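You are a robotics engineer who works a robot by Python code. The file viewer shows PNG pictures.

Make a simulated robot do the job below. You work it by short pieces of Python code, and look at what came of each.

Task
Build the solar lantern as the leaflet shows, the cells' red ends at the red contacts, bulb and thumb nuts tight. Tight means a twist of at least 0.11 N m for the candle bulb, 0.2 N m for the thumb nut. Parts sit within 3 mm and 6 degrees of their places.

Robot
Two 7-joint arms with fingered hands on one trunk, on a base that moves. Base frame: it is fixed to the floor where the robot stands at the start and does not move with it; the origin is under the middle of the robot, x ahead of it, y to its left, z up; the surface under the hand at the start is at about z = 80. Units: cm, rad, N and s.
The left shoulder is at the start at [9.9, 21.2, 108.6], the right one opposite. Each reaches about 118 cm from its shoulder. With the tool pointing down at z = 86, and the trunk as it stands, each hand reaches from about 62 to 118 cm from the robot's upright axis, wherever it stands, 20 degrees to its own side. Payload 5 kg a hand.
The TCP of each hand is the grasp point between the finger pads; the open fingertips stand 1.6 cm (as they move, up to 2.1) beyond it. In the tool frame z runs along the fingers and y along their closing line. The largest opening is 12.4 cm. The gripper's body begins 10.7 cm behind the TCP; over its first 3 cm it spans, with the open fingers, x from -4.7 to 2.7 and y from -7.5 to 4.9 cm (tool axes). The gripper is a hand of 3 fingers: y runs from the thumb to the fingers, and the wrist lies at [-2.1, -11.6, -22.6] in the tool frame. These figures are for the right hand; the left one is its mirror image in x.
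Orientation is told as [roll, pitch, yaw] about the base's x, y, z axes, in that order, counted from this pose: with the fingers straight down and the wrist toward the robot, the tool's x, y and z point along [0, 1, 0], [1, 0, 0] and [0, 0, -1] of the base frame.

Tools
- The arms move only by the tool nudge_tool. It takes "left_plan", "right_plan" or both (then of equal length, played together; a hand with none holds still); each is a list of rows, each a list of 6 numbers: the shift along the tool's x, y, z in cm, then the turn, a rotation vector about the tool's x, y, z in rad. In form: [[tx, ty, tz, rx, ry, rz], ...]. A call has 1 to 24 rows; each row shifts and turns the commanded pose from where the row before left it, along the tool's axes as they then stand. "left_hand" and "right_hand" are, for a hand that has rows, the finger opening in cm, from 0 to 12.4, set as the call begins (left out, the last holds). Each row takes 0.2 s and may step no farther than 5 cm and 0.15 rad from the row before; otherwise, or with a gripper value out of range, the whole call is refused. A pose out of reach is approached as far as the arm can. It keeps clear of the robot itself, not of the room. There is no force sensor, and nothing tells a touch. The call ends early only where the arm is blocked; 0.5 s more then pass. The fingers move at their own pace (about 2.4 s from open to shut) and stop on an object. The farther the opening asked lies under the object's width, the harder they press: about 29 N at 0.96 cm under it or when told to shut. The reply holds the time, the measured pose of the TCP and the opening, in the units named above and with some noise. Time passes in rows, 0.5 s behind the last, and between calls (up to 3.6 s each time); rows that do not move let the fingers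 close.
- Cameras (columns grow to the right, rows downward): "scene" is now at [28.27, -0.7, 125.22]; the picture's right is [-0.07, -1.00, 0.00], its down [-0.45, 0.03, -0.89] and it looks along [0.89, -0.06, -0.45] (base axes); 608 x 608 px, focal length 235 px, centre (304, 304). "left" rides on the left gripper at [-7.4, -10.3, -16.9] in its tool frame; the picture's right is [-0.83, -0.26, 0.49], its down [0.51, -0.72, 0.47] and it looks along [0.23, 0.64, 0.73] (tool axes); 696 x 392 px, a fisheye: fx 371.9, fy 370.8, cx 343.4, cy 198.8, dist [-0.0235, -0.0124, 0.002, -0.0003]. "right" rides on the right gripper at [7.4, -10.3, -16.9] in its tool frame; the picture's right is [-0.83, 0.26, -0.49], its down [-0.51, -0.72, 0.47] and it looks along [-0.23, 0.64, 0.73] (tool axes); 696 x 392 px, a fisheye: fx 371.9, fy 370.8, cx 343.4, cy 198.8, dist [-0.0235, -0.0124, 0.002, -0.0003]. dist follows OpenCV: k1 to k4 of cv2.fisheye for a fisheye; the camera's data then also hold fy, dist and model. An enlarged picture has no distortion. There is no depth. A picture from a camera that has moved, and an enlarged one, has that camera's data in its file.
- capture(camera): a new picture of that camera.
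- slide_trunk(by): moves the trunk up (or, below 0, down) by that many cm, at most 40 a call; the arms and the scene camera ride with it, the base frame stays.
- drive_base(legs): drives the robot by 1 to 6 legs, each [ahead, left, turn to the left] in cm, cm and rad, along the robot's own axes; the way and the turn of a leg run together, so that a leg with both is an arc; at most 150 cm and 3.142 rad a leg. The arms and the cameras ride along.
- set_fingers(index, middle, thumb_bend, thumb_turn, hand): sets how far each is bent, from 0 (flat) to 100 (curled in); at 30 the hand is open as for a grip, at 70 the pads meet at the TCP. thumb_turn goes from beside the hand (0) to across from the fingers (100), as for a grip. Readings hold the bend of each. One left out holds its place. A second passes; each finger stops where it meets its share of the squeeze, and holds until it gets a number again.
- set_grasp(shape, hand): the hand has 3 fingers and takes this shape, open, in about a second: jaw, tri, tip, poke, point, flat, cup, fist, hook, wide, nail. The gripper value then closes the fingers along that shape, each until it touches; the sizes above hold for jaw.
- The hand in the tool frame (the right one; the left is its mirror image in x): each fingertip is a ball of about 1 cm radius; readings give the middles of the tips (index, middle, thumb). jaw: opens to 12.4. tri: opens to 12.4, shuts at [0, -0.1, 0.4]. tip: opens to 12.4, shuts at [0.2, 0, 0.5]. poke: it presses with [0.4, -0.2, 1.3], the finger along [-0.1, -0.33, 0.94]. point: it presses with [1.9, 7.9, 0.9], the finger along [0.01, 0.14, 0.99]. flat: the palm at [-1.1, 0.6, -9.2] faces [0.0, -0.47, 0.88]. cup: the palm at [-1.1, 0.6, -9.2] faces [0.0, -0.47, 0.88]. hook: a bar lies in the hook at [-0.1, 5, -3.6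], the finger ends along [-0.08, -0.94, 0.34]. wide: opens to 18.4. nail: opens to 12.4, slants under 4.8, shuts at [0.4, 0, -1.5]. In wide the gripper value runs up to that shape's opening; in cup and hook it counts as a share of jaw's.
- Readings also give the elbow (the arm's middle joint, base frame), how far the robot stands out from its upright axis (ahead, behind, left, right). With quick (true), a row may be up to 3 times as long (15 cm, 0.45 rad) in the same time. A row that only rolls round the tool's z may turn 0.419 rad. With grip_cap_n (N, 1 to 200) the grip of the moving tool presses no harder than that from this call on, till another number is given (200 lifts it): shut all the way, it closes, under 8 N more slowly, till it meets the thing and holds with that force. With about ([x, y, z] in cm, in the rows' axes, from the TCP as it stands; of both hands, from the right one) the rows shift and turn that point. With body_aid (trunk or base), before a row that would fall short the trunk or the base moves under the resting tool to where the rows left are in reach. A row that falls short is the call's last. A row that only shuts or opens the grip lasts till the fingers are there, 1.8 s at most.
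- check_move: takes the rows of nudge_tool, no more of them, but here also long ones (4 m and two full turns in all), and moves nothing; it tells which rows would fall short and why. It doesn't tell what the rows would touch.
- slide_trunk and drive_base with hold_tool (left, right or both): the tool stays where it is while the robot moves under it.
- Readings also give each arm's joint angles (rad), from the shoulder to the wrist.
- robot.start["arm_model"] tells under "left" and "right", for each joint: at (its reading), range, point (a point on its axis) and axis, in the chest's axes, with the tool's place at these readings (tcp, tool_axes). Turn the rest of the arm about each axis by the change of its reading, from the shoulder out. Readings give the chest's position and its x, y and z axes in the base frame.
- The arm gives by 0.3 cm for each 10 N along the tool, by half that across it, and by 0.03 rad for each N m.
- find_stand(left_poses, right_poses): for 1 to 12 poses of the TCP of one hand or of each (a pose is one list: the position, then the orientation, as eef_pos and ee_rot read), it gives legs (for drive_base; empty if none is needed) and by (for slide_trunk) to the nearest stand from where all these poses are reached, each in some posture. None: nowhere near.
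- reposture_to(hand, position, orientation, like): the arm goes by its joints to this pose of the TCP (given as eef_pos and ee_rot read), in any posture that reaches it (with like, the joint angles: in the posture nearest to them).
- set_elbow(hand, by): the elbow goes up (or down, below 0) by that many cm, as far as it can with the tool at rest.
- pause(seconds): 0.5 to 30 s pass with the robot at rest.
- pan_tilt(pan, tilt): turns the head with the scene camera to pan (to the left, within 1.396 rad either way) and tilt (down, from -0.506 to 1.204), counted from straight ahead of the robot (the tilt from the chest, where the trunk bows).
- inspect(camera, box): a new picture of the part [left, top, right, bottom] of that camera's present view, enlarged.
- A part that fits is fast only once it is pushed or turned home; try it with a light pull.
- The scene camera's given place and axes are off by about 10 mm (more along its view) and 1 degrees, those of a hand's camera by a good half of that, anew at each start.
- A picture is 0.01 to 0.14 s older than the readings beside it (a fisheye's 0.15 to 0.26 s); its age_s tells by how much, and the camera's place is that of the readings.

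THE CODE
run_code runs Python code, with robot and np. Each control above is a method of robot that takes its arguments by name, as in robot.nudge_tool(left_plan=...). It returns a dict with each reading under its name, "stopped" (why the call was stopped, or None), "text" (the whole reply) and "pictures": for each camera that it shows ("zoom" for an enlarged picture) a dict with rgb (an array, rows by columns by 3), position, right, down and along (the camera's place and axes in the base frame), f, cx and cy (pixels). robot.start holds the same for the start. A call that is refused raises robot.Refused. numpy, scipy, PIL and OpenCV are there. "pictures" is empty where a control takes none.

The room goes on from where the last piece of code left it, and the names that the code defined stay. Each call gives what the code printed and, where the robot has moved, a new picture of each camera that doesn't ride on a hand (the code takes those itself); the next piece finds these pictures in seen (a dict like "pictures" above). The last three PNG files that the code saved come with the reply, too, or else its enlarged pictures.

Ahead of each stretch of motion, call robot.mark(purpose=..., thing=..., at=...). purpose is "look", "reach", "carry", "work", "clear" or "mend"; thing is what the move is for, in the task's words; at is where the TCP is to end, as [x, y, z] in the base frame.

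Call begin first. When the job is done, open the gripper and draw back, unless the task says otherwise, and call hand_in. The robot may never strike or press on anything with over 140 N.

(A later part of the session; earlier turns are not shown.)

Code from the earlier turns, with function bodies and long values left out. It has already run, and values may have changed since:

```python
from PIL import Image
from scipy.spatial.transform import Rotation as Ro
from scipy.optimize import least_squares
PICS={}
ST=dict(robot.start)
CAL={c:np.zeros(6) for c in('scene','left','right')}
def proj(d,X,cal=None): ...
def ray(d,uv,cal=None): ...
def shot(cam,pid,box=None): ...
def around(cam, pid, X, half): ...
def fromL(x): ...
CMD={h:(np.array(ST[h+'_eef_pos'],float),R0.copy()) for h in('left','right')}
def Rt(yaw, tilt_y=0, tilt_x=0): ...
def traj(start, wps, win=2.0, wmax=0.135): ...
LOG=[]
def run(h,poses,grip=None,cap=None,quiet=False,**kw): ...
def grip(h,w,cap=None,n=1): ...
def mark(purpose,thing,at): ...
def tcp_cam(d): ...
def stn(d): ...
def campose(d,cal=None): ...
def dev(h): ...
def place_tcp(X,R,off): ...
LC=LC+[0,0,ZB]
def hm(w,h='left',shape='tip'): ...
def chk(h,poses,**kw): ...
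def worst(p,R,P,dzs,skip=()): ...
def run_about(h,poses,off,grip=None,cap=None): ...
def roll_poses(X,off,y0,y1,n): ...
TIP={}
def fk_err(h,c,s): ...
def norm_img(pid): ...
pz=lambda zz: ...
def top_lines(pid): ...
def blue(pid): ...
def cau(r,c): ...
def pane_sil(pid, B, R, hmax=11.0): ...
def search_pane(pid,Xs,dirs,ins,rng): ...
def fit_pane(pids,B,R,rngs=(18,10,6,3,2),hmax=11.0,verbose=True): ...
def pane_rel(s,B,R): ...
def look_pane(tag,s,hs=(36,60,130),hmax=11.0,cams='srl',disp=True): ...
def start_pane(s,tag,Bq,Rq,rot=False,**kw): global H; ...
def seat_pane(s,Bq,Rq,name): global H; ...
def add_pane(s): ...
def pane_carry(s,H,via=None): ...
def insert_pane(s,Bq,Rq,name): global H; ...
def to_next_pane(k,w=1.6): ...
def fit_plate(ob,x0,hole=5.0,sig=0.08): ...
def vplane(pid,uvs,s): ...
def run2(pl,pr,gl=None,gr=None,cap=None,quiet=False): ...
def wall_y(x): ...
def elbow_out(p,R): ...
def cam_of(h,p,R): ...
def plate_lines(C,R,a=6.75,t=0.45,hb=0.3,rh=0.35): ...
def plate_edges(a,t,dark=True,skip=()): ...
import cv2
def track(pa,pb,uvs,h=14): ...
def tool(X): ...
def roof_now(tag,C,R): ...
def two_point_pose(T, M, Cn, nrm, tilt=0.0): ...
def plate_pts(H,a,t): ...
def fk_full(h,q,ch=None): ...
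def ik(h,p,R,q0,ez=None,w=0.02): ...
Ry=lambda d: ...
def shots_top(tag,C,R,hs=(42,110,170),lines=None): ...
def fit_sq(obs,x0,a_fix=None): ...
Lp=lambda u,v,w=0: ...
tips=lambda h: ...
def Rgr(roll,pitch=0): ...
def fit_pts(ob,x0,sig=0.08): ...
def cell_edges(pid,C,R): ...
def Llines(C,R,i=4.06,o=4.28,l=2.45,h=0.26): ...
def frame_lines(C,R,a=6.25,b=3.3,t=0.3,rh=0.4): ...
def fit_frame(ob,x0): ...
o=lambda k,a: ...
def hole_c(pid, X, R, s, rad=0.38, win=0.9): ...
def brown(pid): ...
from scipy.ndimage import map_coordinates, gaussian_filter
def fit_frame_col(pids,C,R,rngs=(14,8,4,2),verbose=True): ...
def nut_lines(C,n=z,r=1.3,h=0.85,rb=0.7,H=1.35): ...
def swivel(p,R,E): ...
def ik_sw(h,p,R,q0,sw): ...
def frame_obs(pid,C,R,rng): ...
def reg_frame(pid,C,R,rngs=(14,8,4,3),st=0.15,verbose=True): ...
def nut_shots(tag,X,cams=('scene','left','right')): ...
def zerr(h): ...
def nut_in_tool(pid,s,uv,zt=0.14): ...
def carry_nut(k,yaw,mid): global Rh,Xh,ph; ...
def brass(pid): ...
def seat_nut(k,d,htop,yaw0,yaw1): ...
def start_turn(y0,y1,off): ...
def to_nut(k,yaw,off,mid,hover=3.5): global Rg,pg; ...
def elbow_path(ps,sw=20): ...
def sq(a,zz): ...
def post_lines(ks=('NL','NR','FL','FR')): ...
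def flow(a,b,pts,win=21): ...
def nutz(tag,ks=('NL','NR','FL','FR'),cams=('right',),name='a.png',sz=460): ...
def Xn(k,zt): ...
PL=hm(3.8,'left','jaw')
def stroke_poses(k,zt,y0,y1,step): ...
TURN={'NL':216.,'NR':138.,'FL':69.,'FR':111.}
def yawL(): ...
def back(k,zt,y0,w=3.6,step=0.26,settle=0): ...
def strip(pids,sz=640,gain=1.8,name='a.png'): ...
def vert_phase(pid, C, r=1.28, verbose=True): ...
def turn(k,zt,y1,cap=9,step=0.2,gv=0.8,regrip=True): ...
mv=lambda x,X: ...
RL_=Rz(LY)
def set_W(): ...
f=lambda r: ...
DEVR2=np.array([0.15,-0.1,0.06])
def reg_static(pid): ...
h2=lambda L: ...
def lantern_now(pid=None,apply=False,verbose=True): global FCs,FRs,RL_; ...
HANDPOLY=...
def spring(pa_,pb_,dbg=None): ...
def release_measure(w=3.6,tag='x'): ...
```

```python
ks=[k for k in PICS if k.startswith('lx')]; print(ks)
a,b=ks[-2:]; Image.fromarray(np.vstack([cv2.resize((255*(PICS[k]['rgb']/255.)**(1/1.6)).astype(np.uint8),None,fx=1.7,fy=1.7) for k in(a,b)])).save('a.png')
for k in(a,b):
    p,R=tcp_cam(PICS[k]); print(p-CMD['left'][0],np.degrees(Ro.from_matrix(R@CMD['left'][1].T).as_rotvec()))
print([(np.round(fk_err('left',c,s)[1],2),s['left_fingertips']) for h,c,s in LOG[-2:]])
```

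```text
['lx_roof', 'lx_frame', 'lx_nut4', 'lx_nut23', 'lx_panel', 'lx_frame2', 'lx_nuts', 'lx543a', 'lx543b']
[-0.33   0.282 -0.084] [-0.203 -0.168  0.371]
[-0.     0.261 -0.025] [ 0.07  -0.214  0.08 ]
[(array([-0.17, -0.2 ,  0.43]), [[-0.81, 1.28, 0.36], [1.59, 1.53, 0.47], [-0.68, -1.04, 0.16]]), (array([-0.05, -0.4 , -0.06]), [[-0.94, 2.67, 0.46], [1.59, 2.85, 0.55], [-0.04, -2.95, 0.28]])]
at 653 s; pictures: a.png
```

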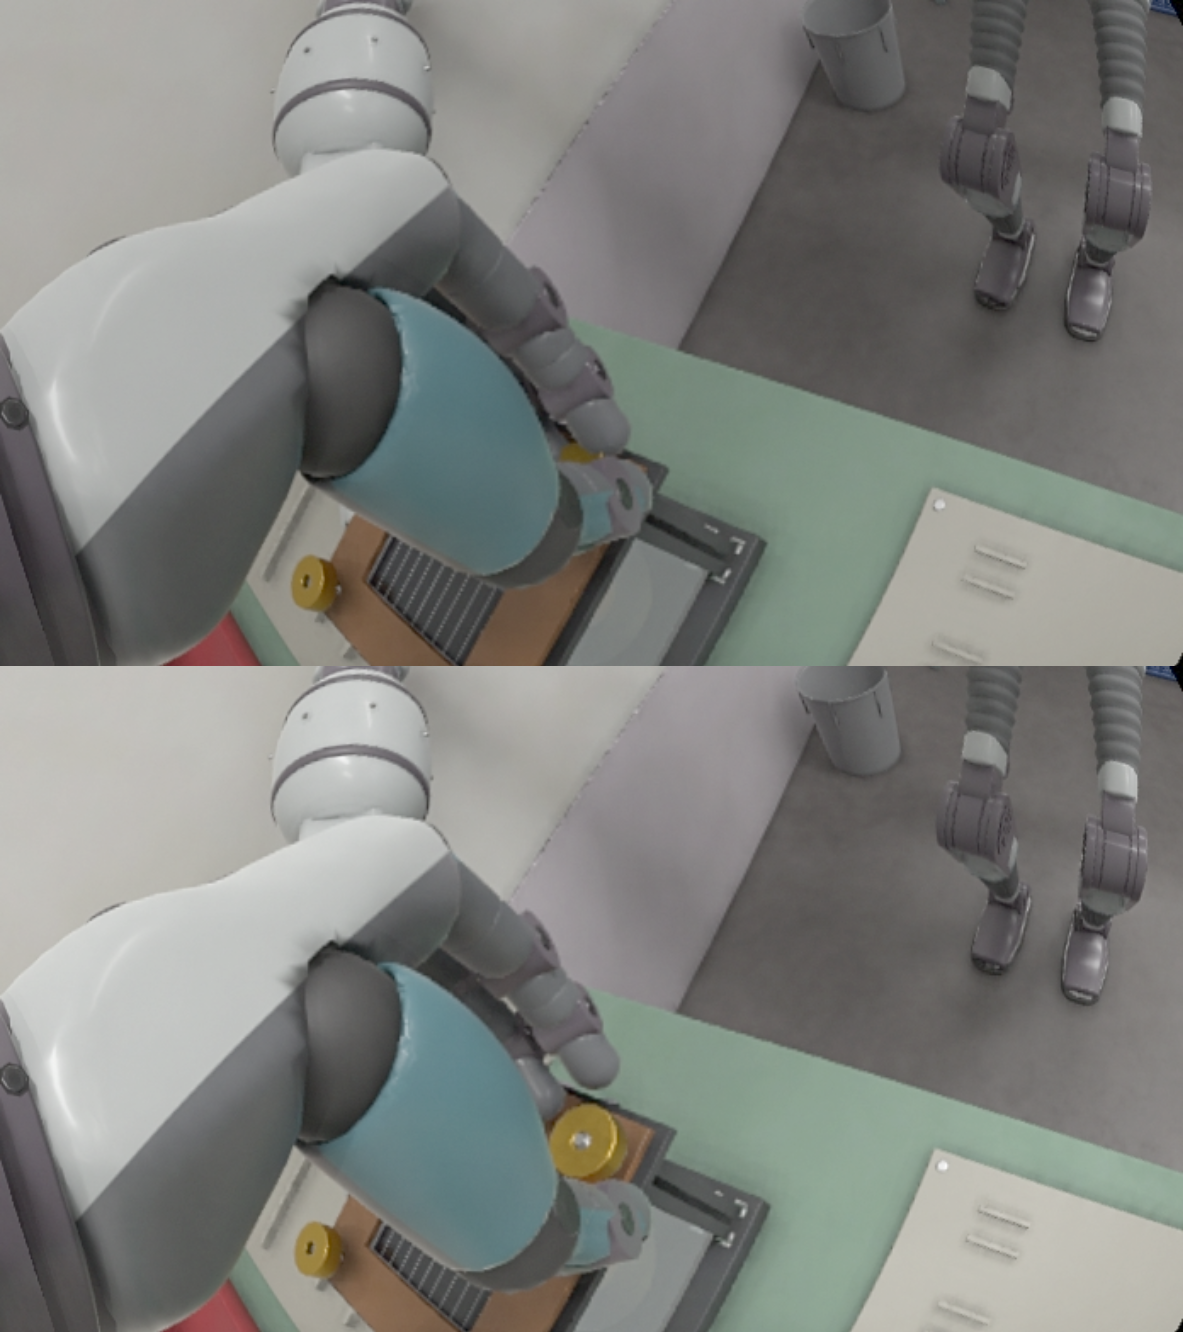

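```python
def ray_box(o,v,c,hs,Rb):
    ol=Rb.T@(o-c); vl=Rb.T@v; t1=(-hs-ol)/vl; t2=(hs-ol)/vl; tn=np.minimum(t1,t2).max(); tf=np.maximum(t1,t2).min(); return tn if tf>tn>0 else 1e9
def spring(pa_,pb_,dbg=None,lant=True):
    A=norm_img(pa_); Bg=norm_img(pb_); d=PICS[pa_]; m=np.full(A.shape,255,np.uint8); cv2.fillPoly(m,[HANDPOLY.astype(np.int32)],0)
    if not lant: cv2.fillConvexPoly(m,cv2.convexHull(proj(d,np.vstack([sq(7.6,80.2),sq(7.6,97)])).astype(np.int32)),0)
    pR,RR_=CMD['right']; Pw=np.vstack([pR+v@RR_.T for v in hm(13,'right','jaw').values()]+[np.linspace(pR+RR_@np.array([-2.1,-11.6,-22.6]),np.array(ST['right_elbow']),30)])
    o,Rc=campose(d); Pw=Pw[((Pw-o)@Rc[:,2])>1]
    for q,X in zip(proj(d,Pw),Pw): cv2.circle(m,(int(q[0]),int(q[1])),12 if np.linalg.norm(X-pR)<24 else 50,0,-1)
    for k in TIP: q=proj(d,TIP[k]-[0,0,0.5]); cv2.circle(m,(int(q[0]),int(q[1])),32,0,-1)
    m[:8]=0;m[-8:]=0;m[:,:8]=0;m[:,-14:]=0
    f=cv2.goodFeaturesToTrack(A,250,0.015,6,mask=m); g,st,er=cv2.calcOpticalFlowPyrLK(A,Bg,f,None,winSize=(15,15),maxLevel=2)
    f=f[st[:,0]==1,0]+0.5; g=g[st[:,0]==1,0]+0.5; X=[]
    for uv in f:
        o,v=ray(d,uv); t=(80.7-o[2])/v[2] if v[2]<-0.05 else 1e3; P=o+v*t
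        if not(62<P[0]<128 and P[1]>-62): t=min(200,(20-o[2])/v[2]) if v[2]<-0.05 else 200
        if v[1]<0: tw=(wall_y(60)-o[1])/v[1]; t=min(t,tw)
        n=np.array([1,0.068,-0.2]); tl=(n@(np.array([104.5,-28.2,80.3])-o))/(n@v) if n@v>0.02 else 1e9; Pl=o+v*tl
        if tl<t and -29<Pl[1]<14.5 and 80<Pl[2]<111: t=tl
        t=min(t,ray_box(o,v,fromL([0,0,12.05]),np.array([6.7,6.7,0.55]),RL_),ray_box(o,v,fromL([0,0,5.7]),np.array([5.7,5.7,5.8]),RL_),ray_box(o,v,fromL([0,0,-0.8]),np.array([6.75,6.75,0.9]),RL_))
        X.append(o+v*t)
    X=np.array(X); key=stn(d); base=CAL.get(key,np.zeros(6))
    def res(x): cal=dict(CAL); cal[key]=base+x; return np.r_[(proj(d,X,cal)-g).ravel(),x[:3]*0.3]
    x=np.zeros(6)+1e-6
    for fs in(2,0.5,0.15): q=least_squares(res,x,loss='cauchy',f_scale=fs,x_scale=[.1]*3+[.002]*3); x=q.x
    J=q.jac; sd=np.sqrt(np.diag(np.linalg.inv(J.T@J)))*np.median(np.abs(q.fun))*1.5
    o0,R0c=campose(d); cal=dict(CAL); cal[key]=base+q.x; o1,R1c=campose(d,cal); wv=Ro.from_matrix(R1c@R0c.T).as_rotvec(); w=np.degrees(wv)
    dT=(o1-o0)+np.cross(wv,tcp_cam(d)[0]-o0)
    print('  spring n',len(X),'TCP shift',np.round(dT,3),'rot deg',np.round(w,3),'sd',np.round(np.degrees(sd[3:]).max(),3),'med',np.median(np.abs(q.fun)).round(3),'=> twist',round(-w[2]/1.72,3),'Nm')
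    if dbg: 
        im=cv2.resize(PICS[pa_]['rgb'],None,fx=2,fy=2).copy(); rs=res(q.x)[:-3].reshape(-1,2)
        for a,b,e in zip(f,g,rs): cv2.line(im,tuple((a*2).astype(int)),tuple((a*2+(b-a)*8).astype(int)),(255,0,255),1); cv2.circle(im,tuple((a*2).astype(int)),2,(0,255,255) if np.hypot(*e)<0.3 else (255,0,0),-1)
        Image.fromarray(im).save(dbg)
    return -w[2]/1.72
spring('lP0','lP1'); spring(a,b,'a.png'); spring(a,b,lant=False)
```

```text
spring n 250 TCP shift [-0.031  0.058 -0.049] rot deg [-0.119  0.049 -0.083] sd 0.006 med 0.056 => twist 0.048 Nm
  spring n 185 TCP shift [ 0.236 -0.164  0.073] rot deg [ 0.295 -0.032 -0.431] sd 0.029 med 0.165 => twist 0.25 Nm
  spring n 180 TCP shift [ 0.253 -0.152  0.059] rot deg [ 0.294 -0.021 -0.424] sd 0.029 med 0.167 => twist 0.246 Nm
at 653 s; pictures: a.png
```

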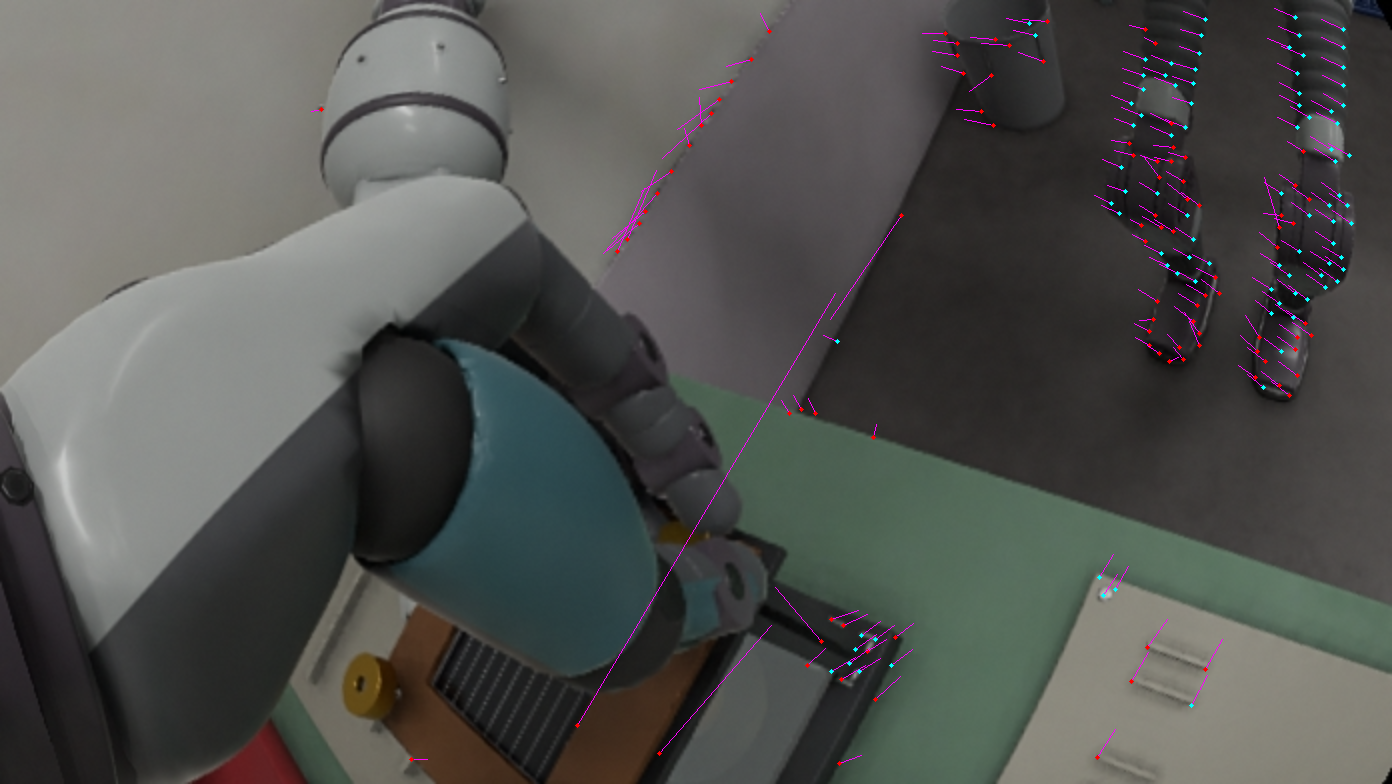

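```python
def finger_R(pid,uv,zt,s=1):
    c=nut_in_tool(pid,s,uv,zt); t=np.array(PICS[pid]['st']['left_fingertips']); print(pid,np.round(c,2),'R',np.round(np.linalg.norm(t[:,:2]-c[:2],axis=1),2),'tipz',t[:,2])
finger_R('lB',(343,329),0.14); finger_R('lF',(352,326),0.35); finger_R('lF2',(1594-1280,317),0.35,640/696); finger_R('lI',(1593-1280,340),0.2,640/696); finger_R('lO',(265,232),0.22,500/696)
strip(['rO','rR1'],sz=950,gain=2.2); strip(['lO','lR'],sz=950,gain=1.6,name='b.png')
```

```text
lB [0.35 0.09 0.14] R [2.04 2.11 2.06] tipz [0.34 0.55 0.27]
lF [0.22 0.07 0.35] R [1.7  1.95 1.7 ] tipz [0.54 0.41 0.25]
lF2 [0.21 0.03 0.35] R [1.72 1.98 1.66] tipz [0.54 0.41 0.25]
lI [0.47 0.08 0.2 ] R [1.91 2.06 1.99] tipz [0.53 0.52 0.3 ]
lO [0.35 0.27 0.22] R [1.47 1.74 1.77] tipz [0.37 0.39 0.16]
at 653 s; pictures: a.png, b.png
```

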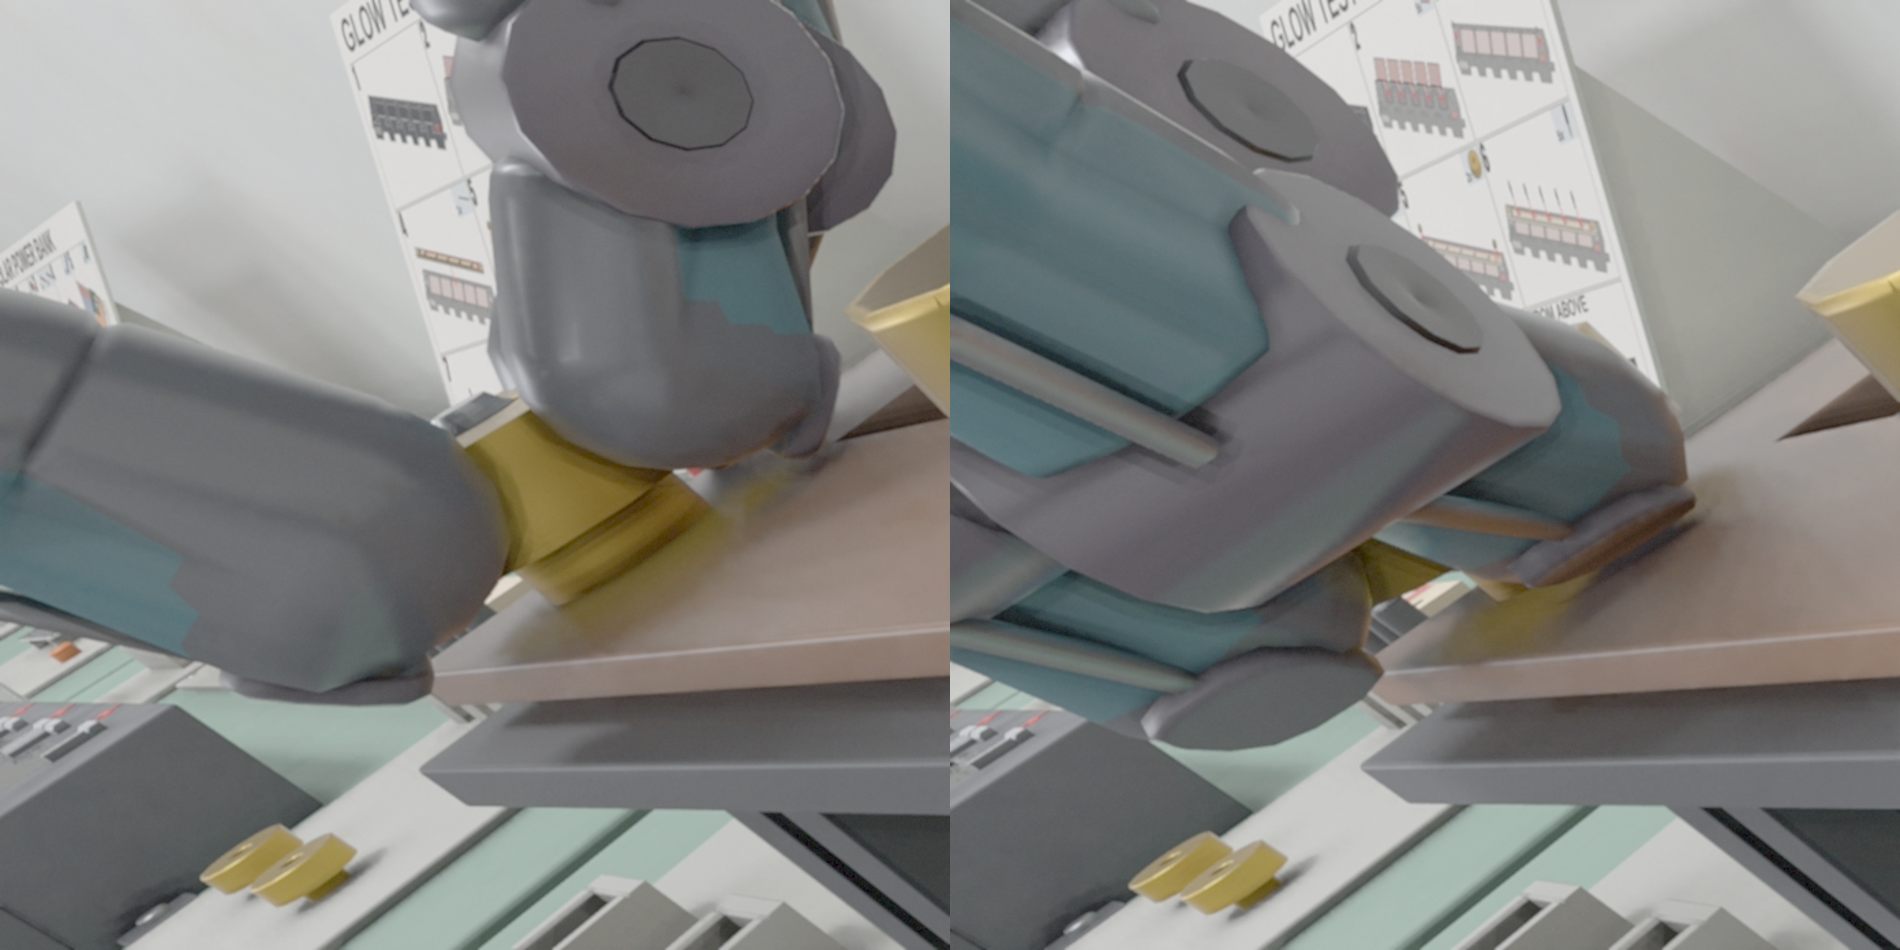

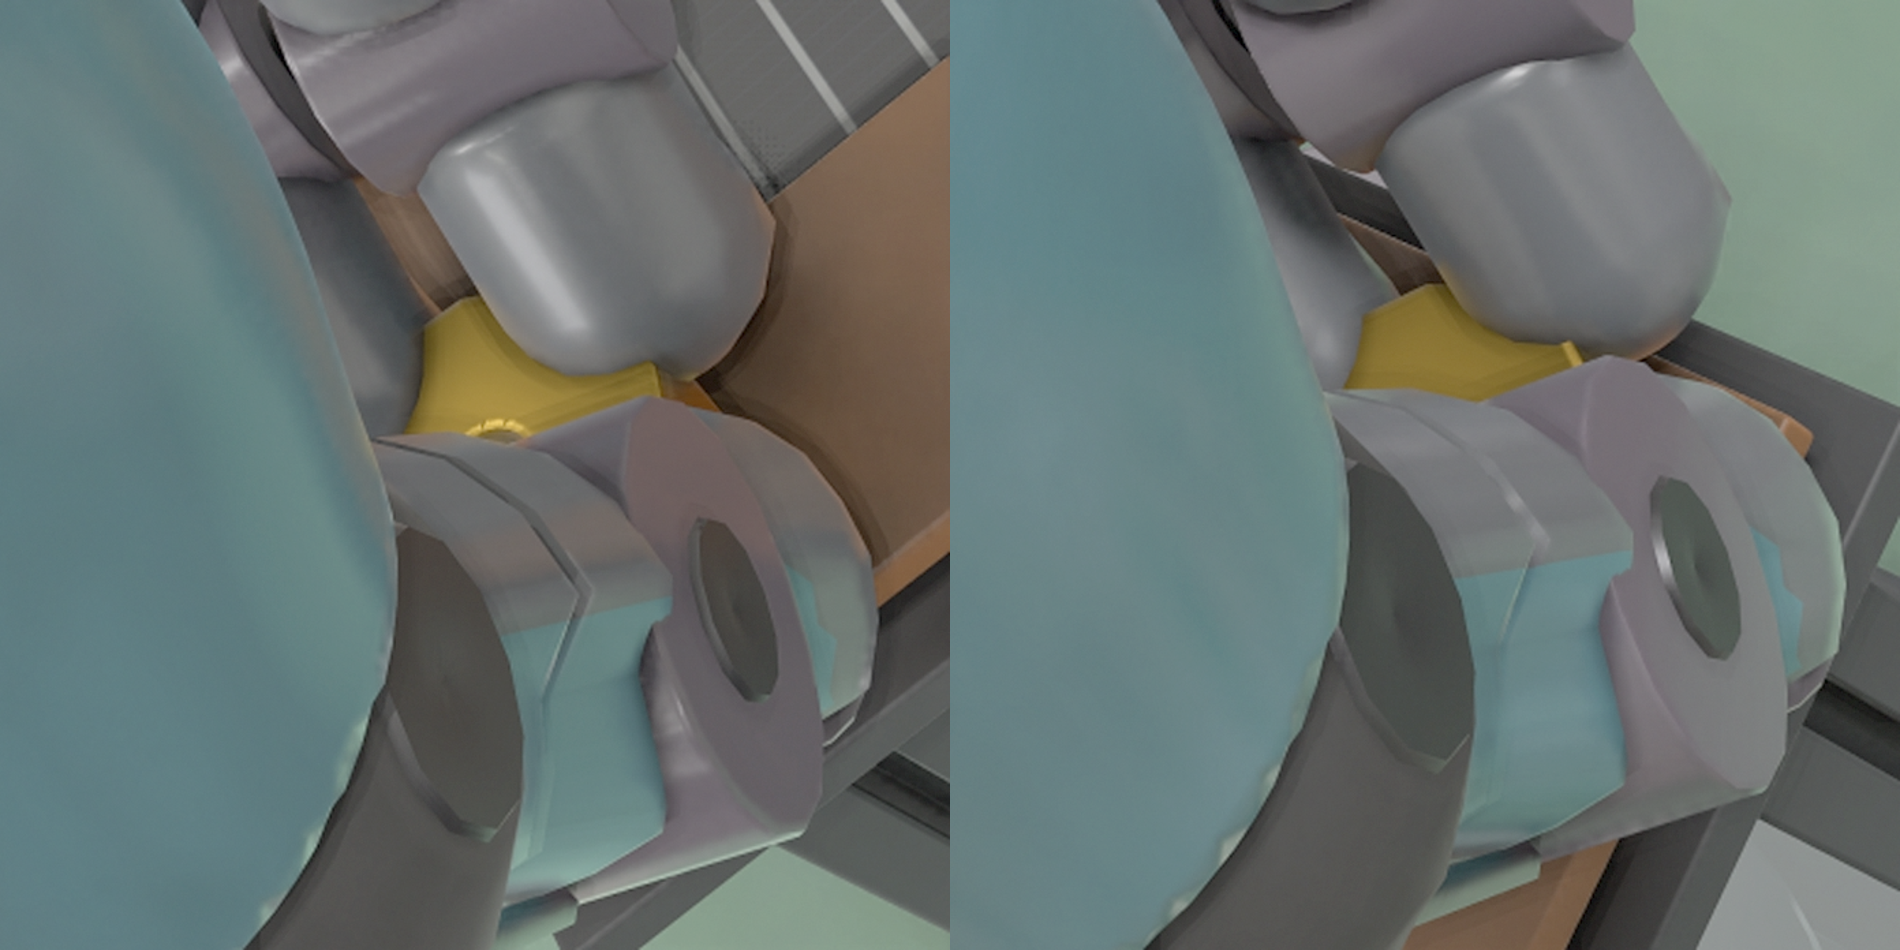

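```python
def poly_phase(pid,k,ztop,verbose=True):
    # world phase (deg mod 30) of the nut's 12-sided outline, by matching edge strength along the model's top outline
    a=PICS[pid]['rgb'].astype(float); L=np.log(a+8); G=[np.gradient(gaussian_filter(L[...,c],1.2)) for c in range(3)]
    mag=np.sqrt(sum(g[0]**2+g[1]**2 for g in G)); mag=np.minimum(mag,np.percentile(mag,97)); C0_=np.array([*TIP[k][:2],ztop]); best=[]
    t=np.linspace(0,1,9)[:-1]
    def score(x):
        an=np.radians(x[0]+30*np.arange(13)); V=C0_+np.r_[x[1],x[2],0]+x[3]*np.c_[np.cos(an),np.sin(an),0*an]; P=(V[:-1,None]*(1-t[None,:,None])+V[1:,None]*t[None,:,None]).reshape(-1,3)
        q=proj(pid,P)-0.5; return map_coordinates(mag,[q[:,1],q[:,0]],order=1).mean()
    from scipy.optimize import minimize
    cand=sorted([(-score([ph,dx,dy,1.29]),ph,dx,dy) for ph in range(0,30,5) for dx in np.arange(-.45,.46,.05) for dy in np.arange(-.45,.46,.05)])[:6]
    rs=[minimize(lambda x:-score(x),[c[1],c[2],c[3],1.29],method='Nelder-Mead',options=dict(initial_simplex=np.array([c[1],c[2],c[3],1.29])+np.vstack([np.zeros(4),np.diag([4,.03,.03,.02])]),xatol=1e-3,fatol=1e-6)) for c in cand]
    x=min(rs,key=lambda r:r.fun).x
    if verbose: print('  phase',pid,round(x[0]%30,1),np.round(x[1:],2))
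    return x[0]%30
for p_ in('lO0','lP','lR2'): poly_phase(p_,'NL',96.1)
JL=np.array([0.15,0.14,0.])
CMDc=CMD['left']; p,R=CMDc; X0=Xn('NL',96.32)
rows=[(place_tcp(X0,Rt(-125),JL),Rt(-125))]+roll_poses(X0,JL,-125,-88,4); mark('work','thumb nut',rows[-1][0]); run_about('left',rows,JL,grip=3.3)
ok=turn('NL',96.32,-120,cap=22,step=0.13,gv=0.5)
around('left','lS',TIP['NL'],50); around('right','rS1',TIP['NL']-[0,0,0.9],45)
tq=release_measure(); lantern_now()
around('left','lS2',TIP['NL'],50); around('right','rS2',TIP['NL']-[0,0,0.9],45); strip(['lS','lS2','rS1','rS2'],sz=500); poly_phase('lS2','NL',96.08)
```

```text
phase lO0 2.7 [ 0.09 -0.22  1.29]
  phase lP 14.0 [ 0.06 -0.05  1.31]
  phase lR2 5.6 [0.23 0.1  1.31]
left t 654.8 pos [75.72 -4.75 96.3 ] err [-0.117  0.148 -0.08 ] rot err(deg) [-0.055 -0.059  0.108] w 3.38 stopped None
left t 657.3 pos [75.61 -4.65 96.13] err [-0.322  0.186 -0.25 ] rot err(deg) [-0.135 -0.121  0.366] w 1.1 stopped None
    NL turn 1798 tips [[-0.93, 1.3, 0.42], [1.56, 1.31, 0.33], [-0.83, -1.27, 0.3]] gap 2.58 zerr [-0.167 -0.25  -0.135] yawerr 0.34 R [81.83, -13.89, 82.43] 13.04
  spring n 144 TCP shift [ 0.079 -0.128 -0.056] rot deg [ 0.495 -0.084 -0.864] sd 0.028 med 0.182 => twist 0.503 Nm
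  lantern d [-0.085  0.083] dyaw 0.1 n 13 11 med 0.17 {'NL': [0.02, -0.0], 'NR': [0.01, -0.0], 'FL': [0.03, -0.02], 'FR': [0.01, -0.02]}
  phase lS2 17.8 [0.1  0.08 1.32]
at 659 s; pictures: scene, a.png
```

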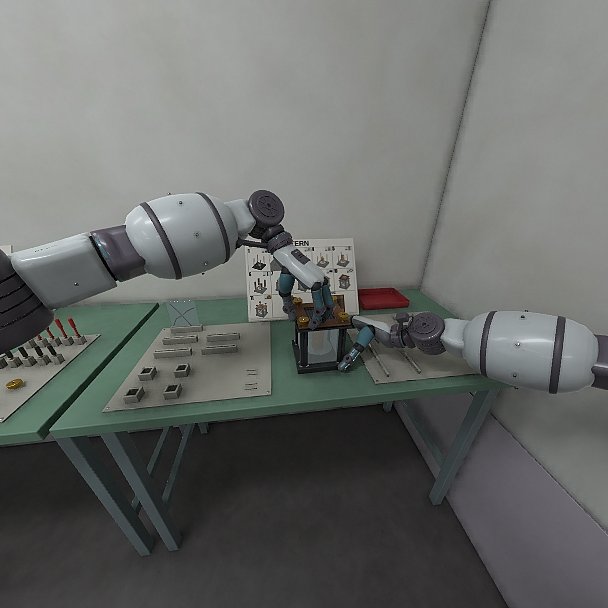

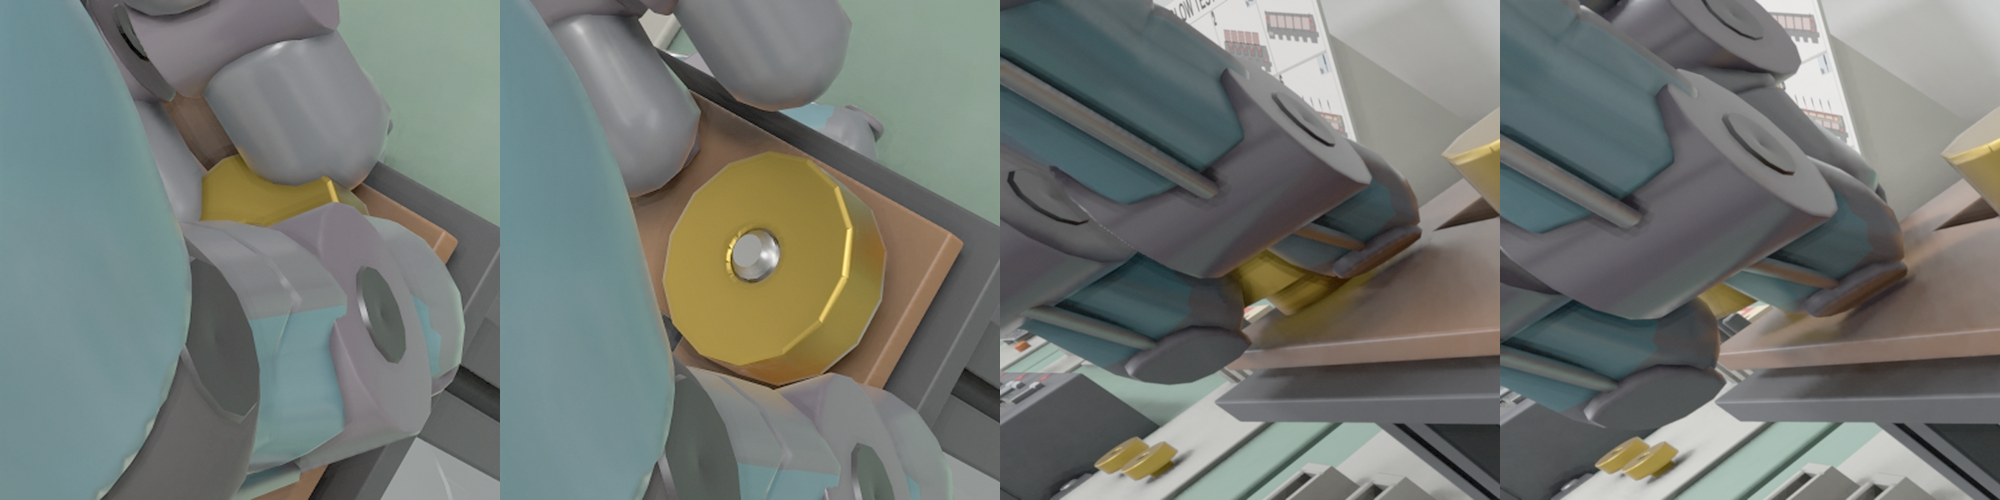

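```python
from scipy.spatial import cKDTree
print([np.round(fk_err('left',c,s)[1],2) for h,c,s in LOG[-2:]])
pR,RR_=CMD['right']; PRw=np.vstack([pR+DEVR2+v@RR_.T for v in hm(13,'right','jaw').values()]); tree=cKDTree(PRw)
PLall=np.vstack(list(PL.values()))
def hand_gap(ps): return round(min(tree.query(p+PLall@R.T)[0].min() for p,R in ps),2)
JL=np.array([0.30,0.15,0.]); DEVL=np.array([-0.13,0.27,-0.06])
def transfer(k,y0,zt,h=2.3):
    p0,R0_=CMD['left']; X0=p0+R0_@JL; X1=Xn(k,zt); ya=yawL(); f=lambda X,y:(place_tcp(X,Rt(y),JL),Rt(y))
    u=(X1-X0)*[1,1,0]; u/=np.linalg.norm(u); dy=y0-ya
    wps=[(*f(X0+[0,0,h-0.4],ya+0.1*dy),1.2,0.145),(*f(X0+[0,0,h+0.4]+u*1.5,ya+0.22*dy),2.5,0.145),(*f(X1+[0,0,h+0.4]-u*1.5,y0-0.24*dy),3.0,0.145),(*f(X1+[0,0,h-0.3],y0-0.12*dy),2.2,0.145),(*f(X1,y0),0.9,0.145)]
    ps=traj(CMD['left'],wps,2.0); print(len(ps),[(worst(p,R,PL,[0],skip=('roof',))[0][1][0]) for p,R in ps],'hands',hand_gap(ps)); return ps
psT=transfer('NR',-38,96.43)
ps=psT[3::4]+[psT[-1]]+stroke_poses('NR',96.43,-38,-146,0.5)+stroke_poses('NR',96.43,-146,88,0.5)
chk('left',ps); print(hand_gap(stroke_poses('NR',96.33,-146,88,0.2)),min((worst(p,R,PL,[0],skip=('nutOnNR','rodNR','roof'))[0][1]) for p,R in stroke_poses('NR',96.33,-146,88,0.2)))
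around('right','rT',fromL([0,-2,11]),190); around('scene','sT',fromL([0,0,12]),30); strip(['rT','sT'],sz=900,gain=1.6)
```

```text
[array([-0.06, -0.13,  0.34]), array([ 0.1 , -0.17, -0.09])]
14 [0.54, 0.58, 0.73, 0.89, 1.02, 1.04, 1.18, 1.16, 1.13, 1.16, 0.95, 0.51, 0.48, 0.49] hands 5.98
every row is in reach
left fingertips at the last pose, as now bent (base frame): [[78.2, -12.2, 95.8], [75.8, -12.2, 95.9], [77.1, -17.9, 95.9]]
4.29 (1.46, 'glN')
at 659 s; pictures: scene, a.png
```

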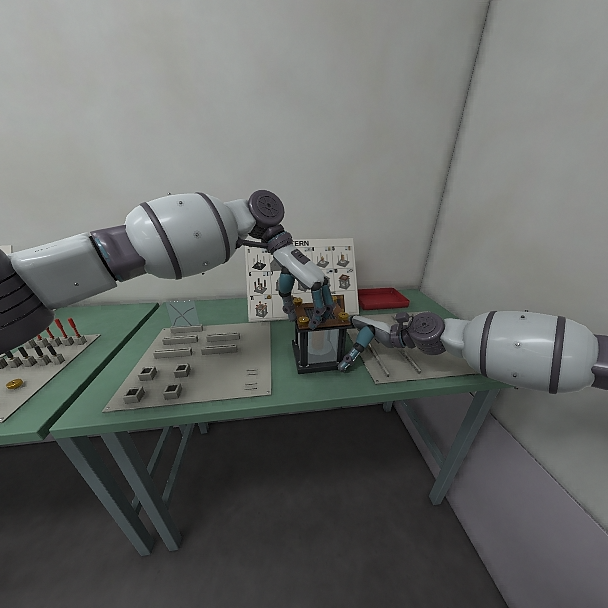

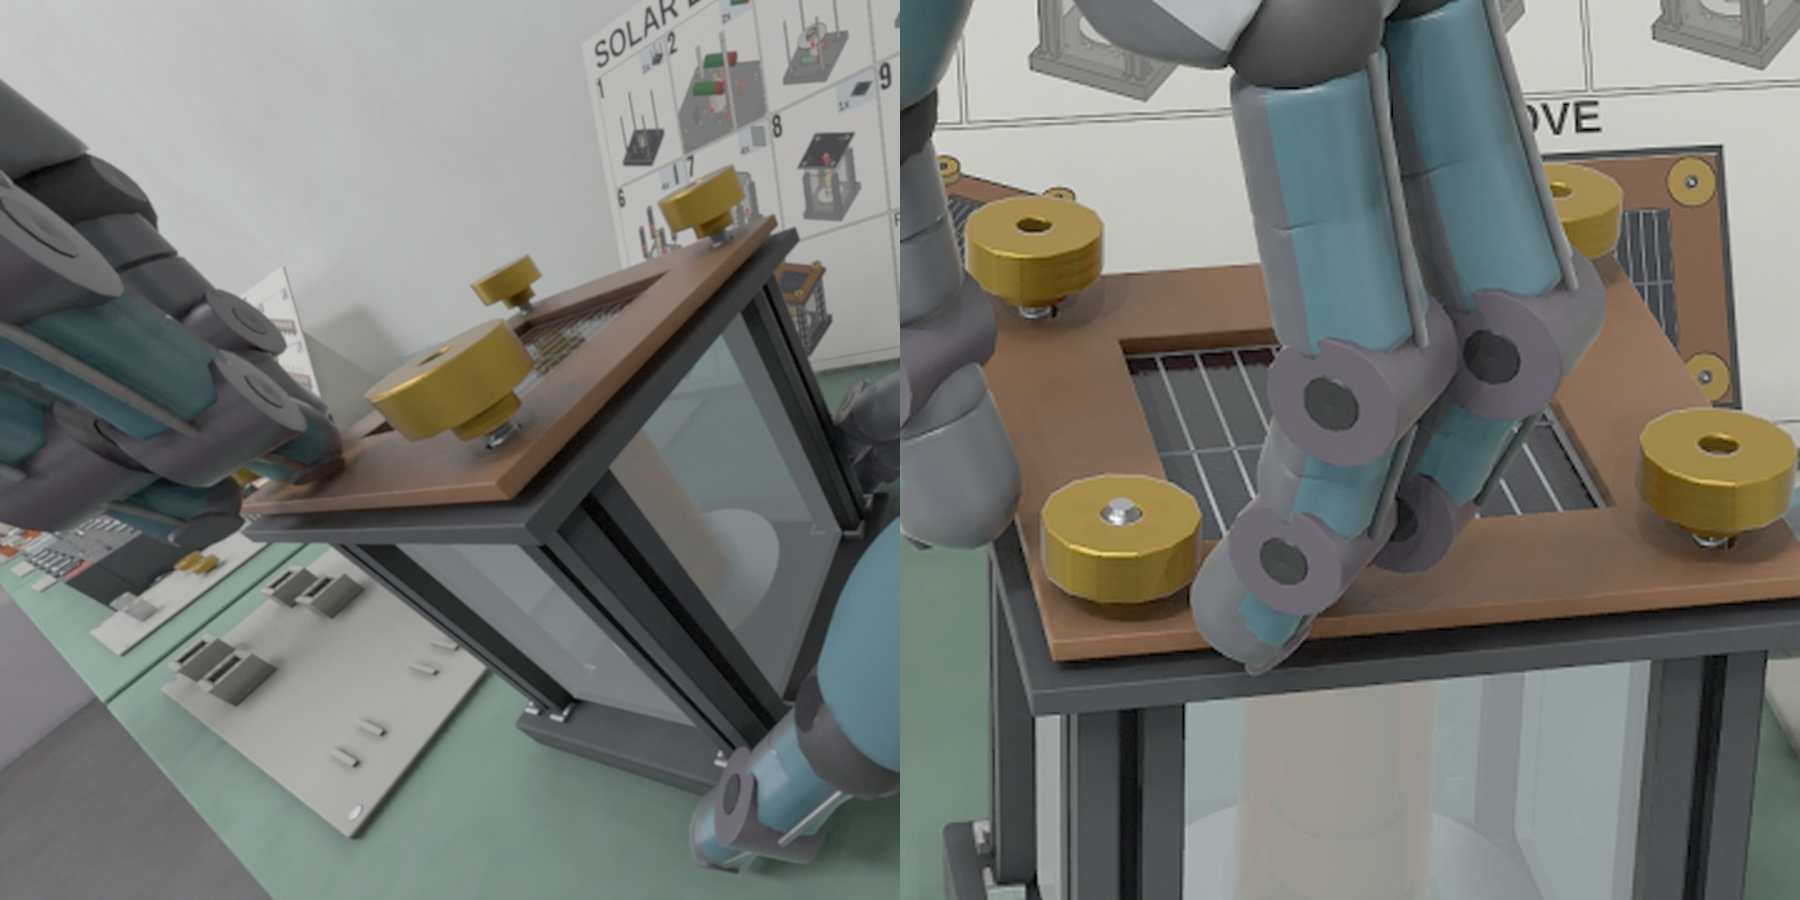

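```python
ks=[k for k in PICS if k.startswith('lx') and k[2].isdigit()]; a,b=ks[-2:]
for k in(a,b,'lS','lS2'):
    p,R=tcp_cam(PICS[k]); print(k,np.round(p-CMD['left'][0],2),np.round(np.degrees(Ro.from_matrix(R@CMD['left'][1].T).as_rotvec()),2),PICS[k].get('age_s'))
for h,c,s in LOG[-2:]:
    R=None; print(s['time_s'],s['left_ee_rot'],s['left_joint angles'],s['chest position'],s['chest axes'][0])
spring(a,b,'a.png')
```

```text
lx550a [-0.21  0.14 -0.13] [-0.1  -0.13  0.42] 0.152
lx550b [-0.13  0.13 -0.11] [ 0.15 -0.19 -0.06] 0.178
lS [-0.21  0.14 -0.13] [-0.1  -0.13  0.42] 0.152
lS2 [-0.13  0.13 -0.11] [ 0.15 -0.19 -0.06] 0.178
657.3 [0.003, -0.001, -2.088] [2.264, 0.424, -1.45, 1.365, 2.18, -1.445, -1.134] [8.35, 0.12, 109.8] [0.8075, -0.0002, -0.5898]
658.9 [0.002, 0.003, -2.096] [2.265, 0.419, -1.45, 1.358, 2.18, -1.452, -1.141] [8.38, 0.08, 109.8] [0.8074, 0.0, -0.59]
  spring n 144 TCP shift [ 0.079 -0.128 -0.056] rot deg [ 0.495 -0.084 -0.864] sd 0.028 med 0.182 => twist 0.503 Nm
at 659 s; pictures: a.png
```

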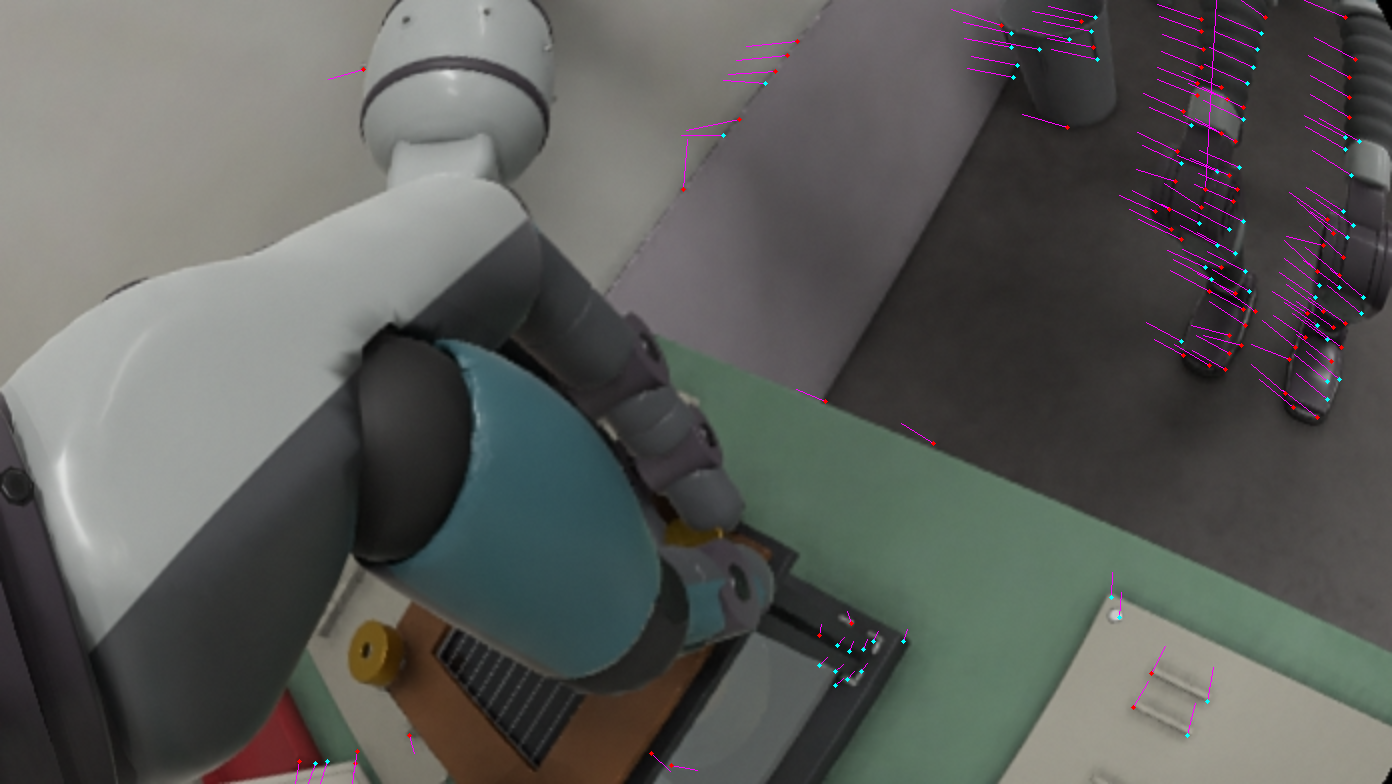

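```python
def turn(k,zt,y1,cap=9,step=0.2,gv=0.8,regrip=True,settle=0):
    y0=yawL(); s0=(place_tcp(Xn(k,zt),Rt(y0),JL),Rt(y0)); ps=stroke_poses(k,zt,y0,y1,step)
    mvd=np.linalg.norm(s0[0]-CMD['left'][0])>1e-3
    lead=([s0] if mvd else [])+([s0] if regrip else [])
    mark('work','thumb nut',ps[-1][0]); r=run_about('left',lead+ps+[ps[-1]]*settle,JL,grip=gv if regrip else None,cap=cap if regrip else None); TURN[k]+=y0-y1
    t=np.array(ST['left_fingertips']); gap=(t[0,1]+t[1,1])/2-t[2,1]
    print('   ',k,'turn',round(TURN[k]),'tips',t.tolist(),'gap',round(gap,2),'yawerr',round(fk_err('left',CMD['left'],ST)[1][2],2),'R',ST['right_eef_pos'],ST['right_width'])
    return r['stopped'] is None and abs(t[2,0])<0.36 and 2.85<gap<4.2
def yaw3(pid):
    s=PICS[pid]['st']; c=CMD['left']; e1=fk_err('left',c,s)[1][2]; e2=np.degrees(Ro.from_matrix(tcp_cam(PICS[pid])[1]@c[1].T).as_rotvec())[2]; e3=(np.degrees(s['left_ee_rot'][2])-yawL()+180)%360-180
    return np.array([e1,e2,e3])
def release_measure(w=3.6):
    a='lx%da'%len(PICS); b=a[:-1]+'b'; shot('left',a); mark('clear','thumb nut',CMD['left'][0]); run('left',[CMD['left']]*2,grip=w,quiet=True); shot('left',b)
    d=yaw3(a)-yaw3(b); print('  readings spring-back deg',np.round(d,2),'=>',round(d.mean()/1.72,3),'Nm'); return spring(a,b),d.mean()/1.72
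JL=np.array([0.15,0.14,0.]); DEVL=np.array([-0.11,0.25,-0.06]); X0=Xn('NL',96.32)
rows=roll_poses(X0,JL,-120,-94,3); mark('work','thumb nut',rows[-1][0]); run_about('left',rows,JL,grip=3.2)
ok=turn('NL',96.32,-120,cap=25,step=0.12,gv=0.35,settle=2)
around('left','lU',TIP['NL'],50); around('right','rU1',TIP['NL']-[0,0,0.9],45)
tq=release_measure(); lantern_now()
around('left','lU2',TIP['NL'],50); around('right','rU2',TIP['NL']-[0,0,0.9],45); strip(['lU','lU2','rU1','rU2'],sz=500); poly_phase('lU2','NL',96.08)
```

```text
left t 660.1 pos [75.67 -4.78 96.25] err [-0.182  0.102 -0.13 ] rot err(deg) [-0.191 -0.274  0.035] w 2.97 stopped None
left t 663.0 pos [75.79 -4.72 96.12] err [-0.142  0.116 -0.26 ] rot err(deg) [0.    0.    0.195] w 1.22 stopped None
    NL turn 1824 tips [[-0.86, 1.33, 0.43], [1.45, 1.05, 0.36], [-0.4, -1.74, 0.3]] gap 2.93 yawerr 0.17 R [81.88, -13.88, 82.66] 12.62
  readings spring-back deg [0.16 0.14 0.23] => 0.101 Nm
  spring n 136 TCP shift [-0.021 -0.119  0.05 ] rot deg [ 0.028 -0.03  -0.315] sd 0.023 med 0.123 => twist 0.183 Nm
  lantern d [-0.103  0.094] dyaw 0.12 n 13 8 med 0.17 {'NL': [0.0, 0.01], 'NR': [-0.01, 0.0], 'FL': [0.0, -0.01], 'FR': [-0.01, -0.01]}
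  phase lU2 21.9 [0.08 0.07 1.31]
at 665 s; pictures: scene, a.png
```

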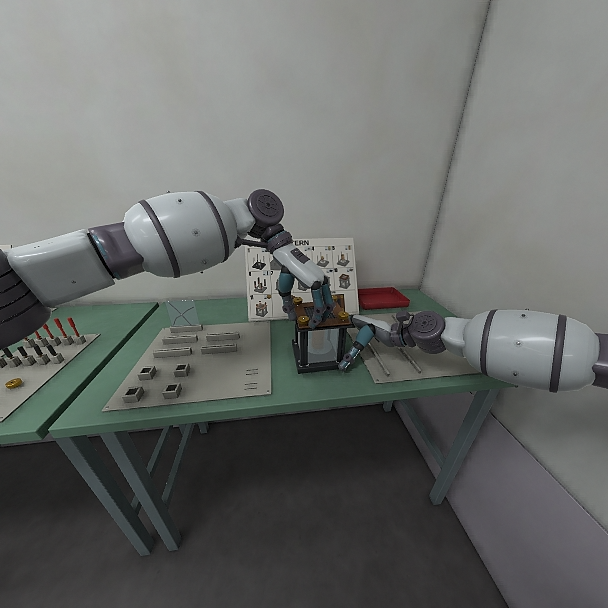

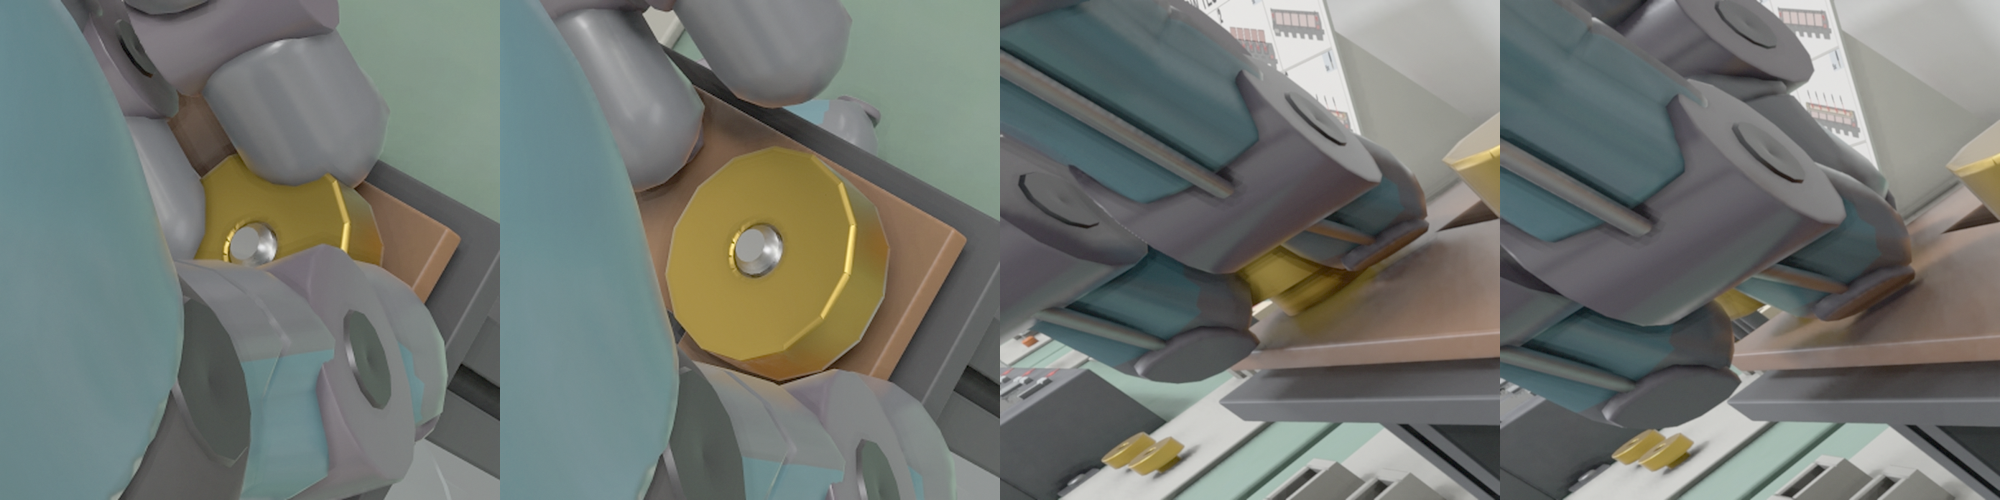

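```python
print(ST['right_fingertips'],ST['right_bend'],ST['right_eef_pos'],ST['right_ee_rot']); dev('right')
print({k:np.round(RL_.T@(v-LC),2) for k,v in tips('right').items()})
for h,c,s in LOG[-7:]: print(s['time_s'],s['right_fingertips'],s['right_width'],s['right_eef_pos'])
around('scene','sV',fromL([-7,-5,0.5]),14); around('right','rV',fromL([5,-5,12.3]),45); around('right','rV2',fromL([-6,-6,12.3]),70)
strip(['sV','rV','rV2'],sz=640,gain=1.9)
```

```text
[[0.91, 7.56, 0.11], [-1.48, 7.38, 0.4], [0.14, -7.72, 0.06]] [29.0, 29.0, 23.0, 97.0] [81.88, -13.87, 82.63] [0.961, -0.073, 0.157]
  dev right [ 81.888 -13.876  82.524] off [ 0.121 -0.075  0.238] [-0.013  1.255 -0.401]
{'i': array([ 7.35, -3.48,  1.68]), 'm': array([ 7.45, -4.62, -0.45]), 't': array([-7.74, -4.92, -0.37])}
653.5 [[0.9, 7.48, 0.08], [-1.48, 7.38, 0.4], [0.22, -7.61, 0.11]] 13.04 [81.83, -13.89, 82.43]
654.8 [[0.9, 7.48, 0.08], [-1.48, 7.38, 0.4], [0.22, -7.61, 0.11]] 13.04 [81.83, -13.89, 82.43]
657.3 [[0.9, 7.48, 0.08], [-1.48, 7.38, 0.4], [0.22, -7.61, 0.11]] 13.04 [81.83, -13.89, 82.43]
658.9 [[0.9, 7.48, 0.08], [-1.48, 7.38, 0.4], [0.22, -7.61, 0.11]] 13.04 [81.83, -13.9, 82.42]
660.1 [[0.8, 7.58, 0.07], [-1.48, 7.38, 0.4], [0.13, -7.73, -0.02]] 12.84 [81.87, -13.91, 82.5]
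663.0 [[0.8, 7.58, 0.07], [-1.48, 7.38, 0.4], [0.13, -7.73, -0.02]] 12.62 [81.88, -13.88, 82.66]
664.9 [[0.91, 7.56, 0.11], [-1.48, 7.38, 0.4], [0.14, -7.72, 0.06]] 12.79 [81.88, -13.87, 82.63]
at 665 s; pictures: a.png
```

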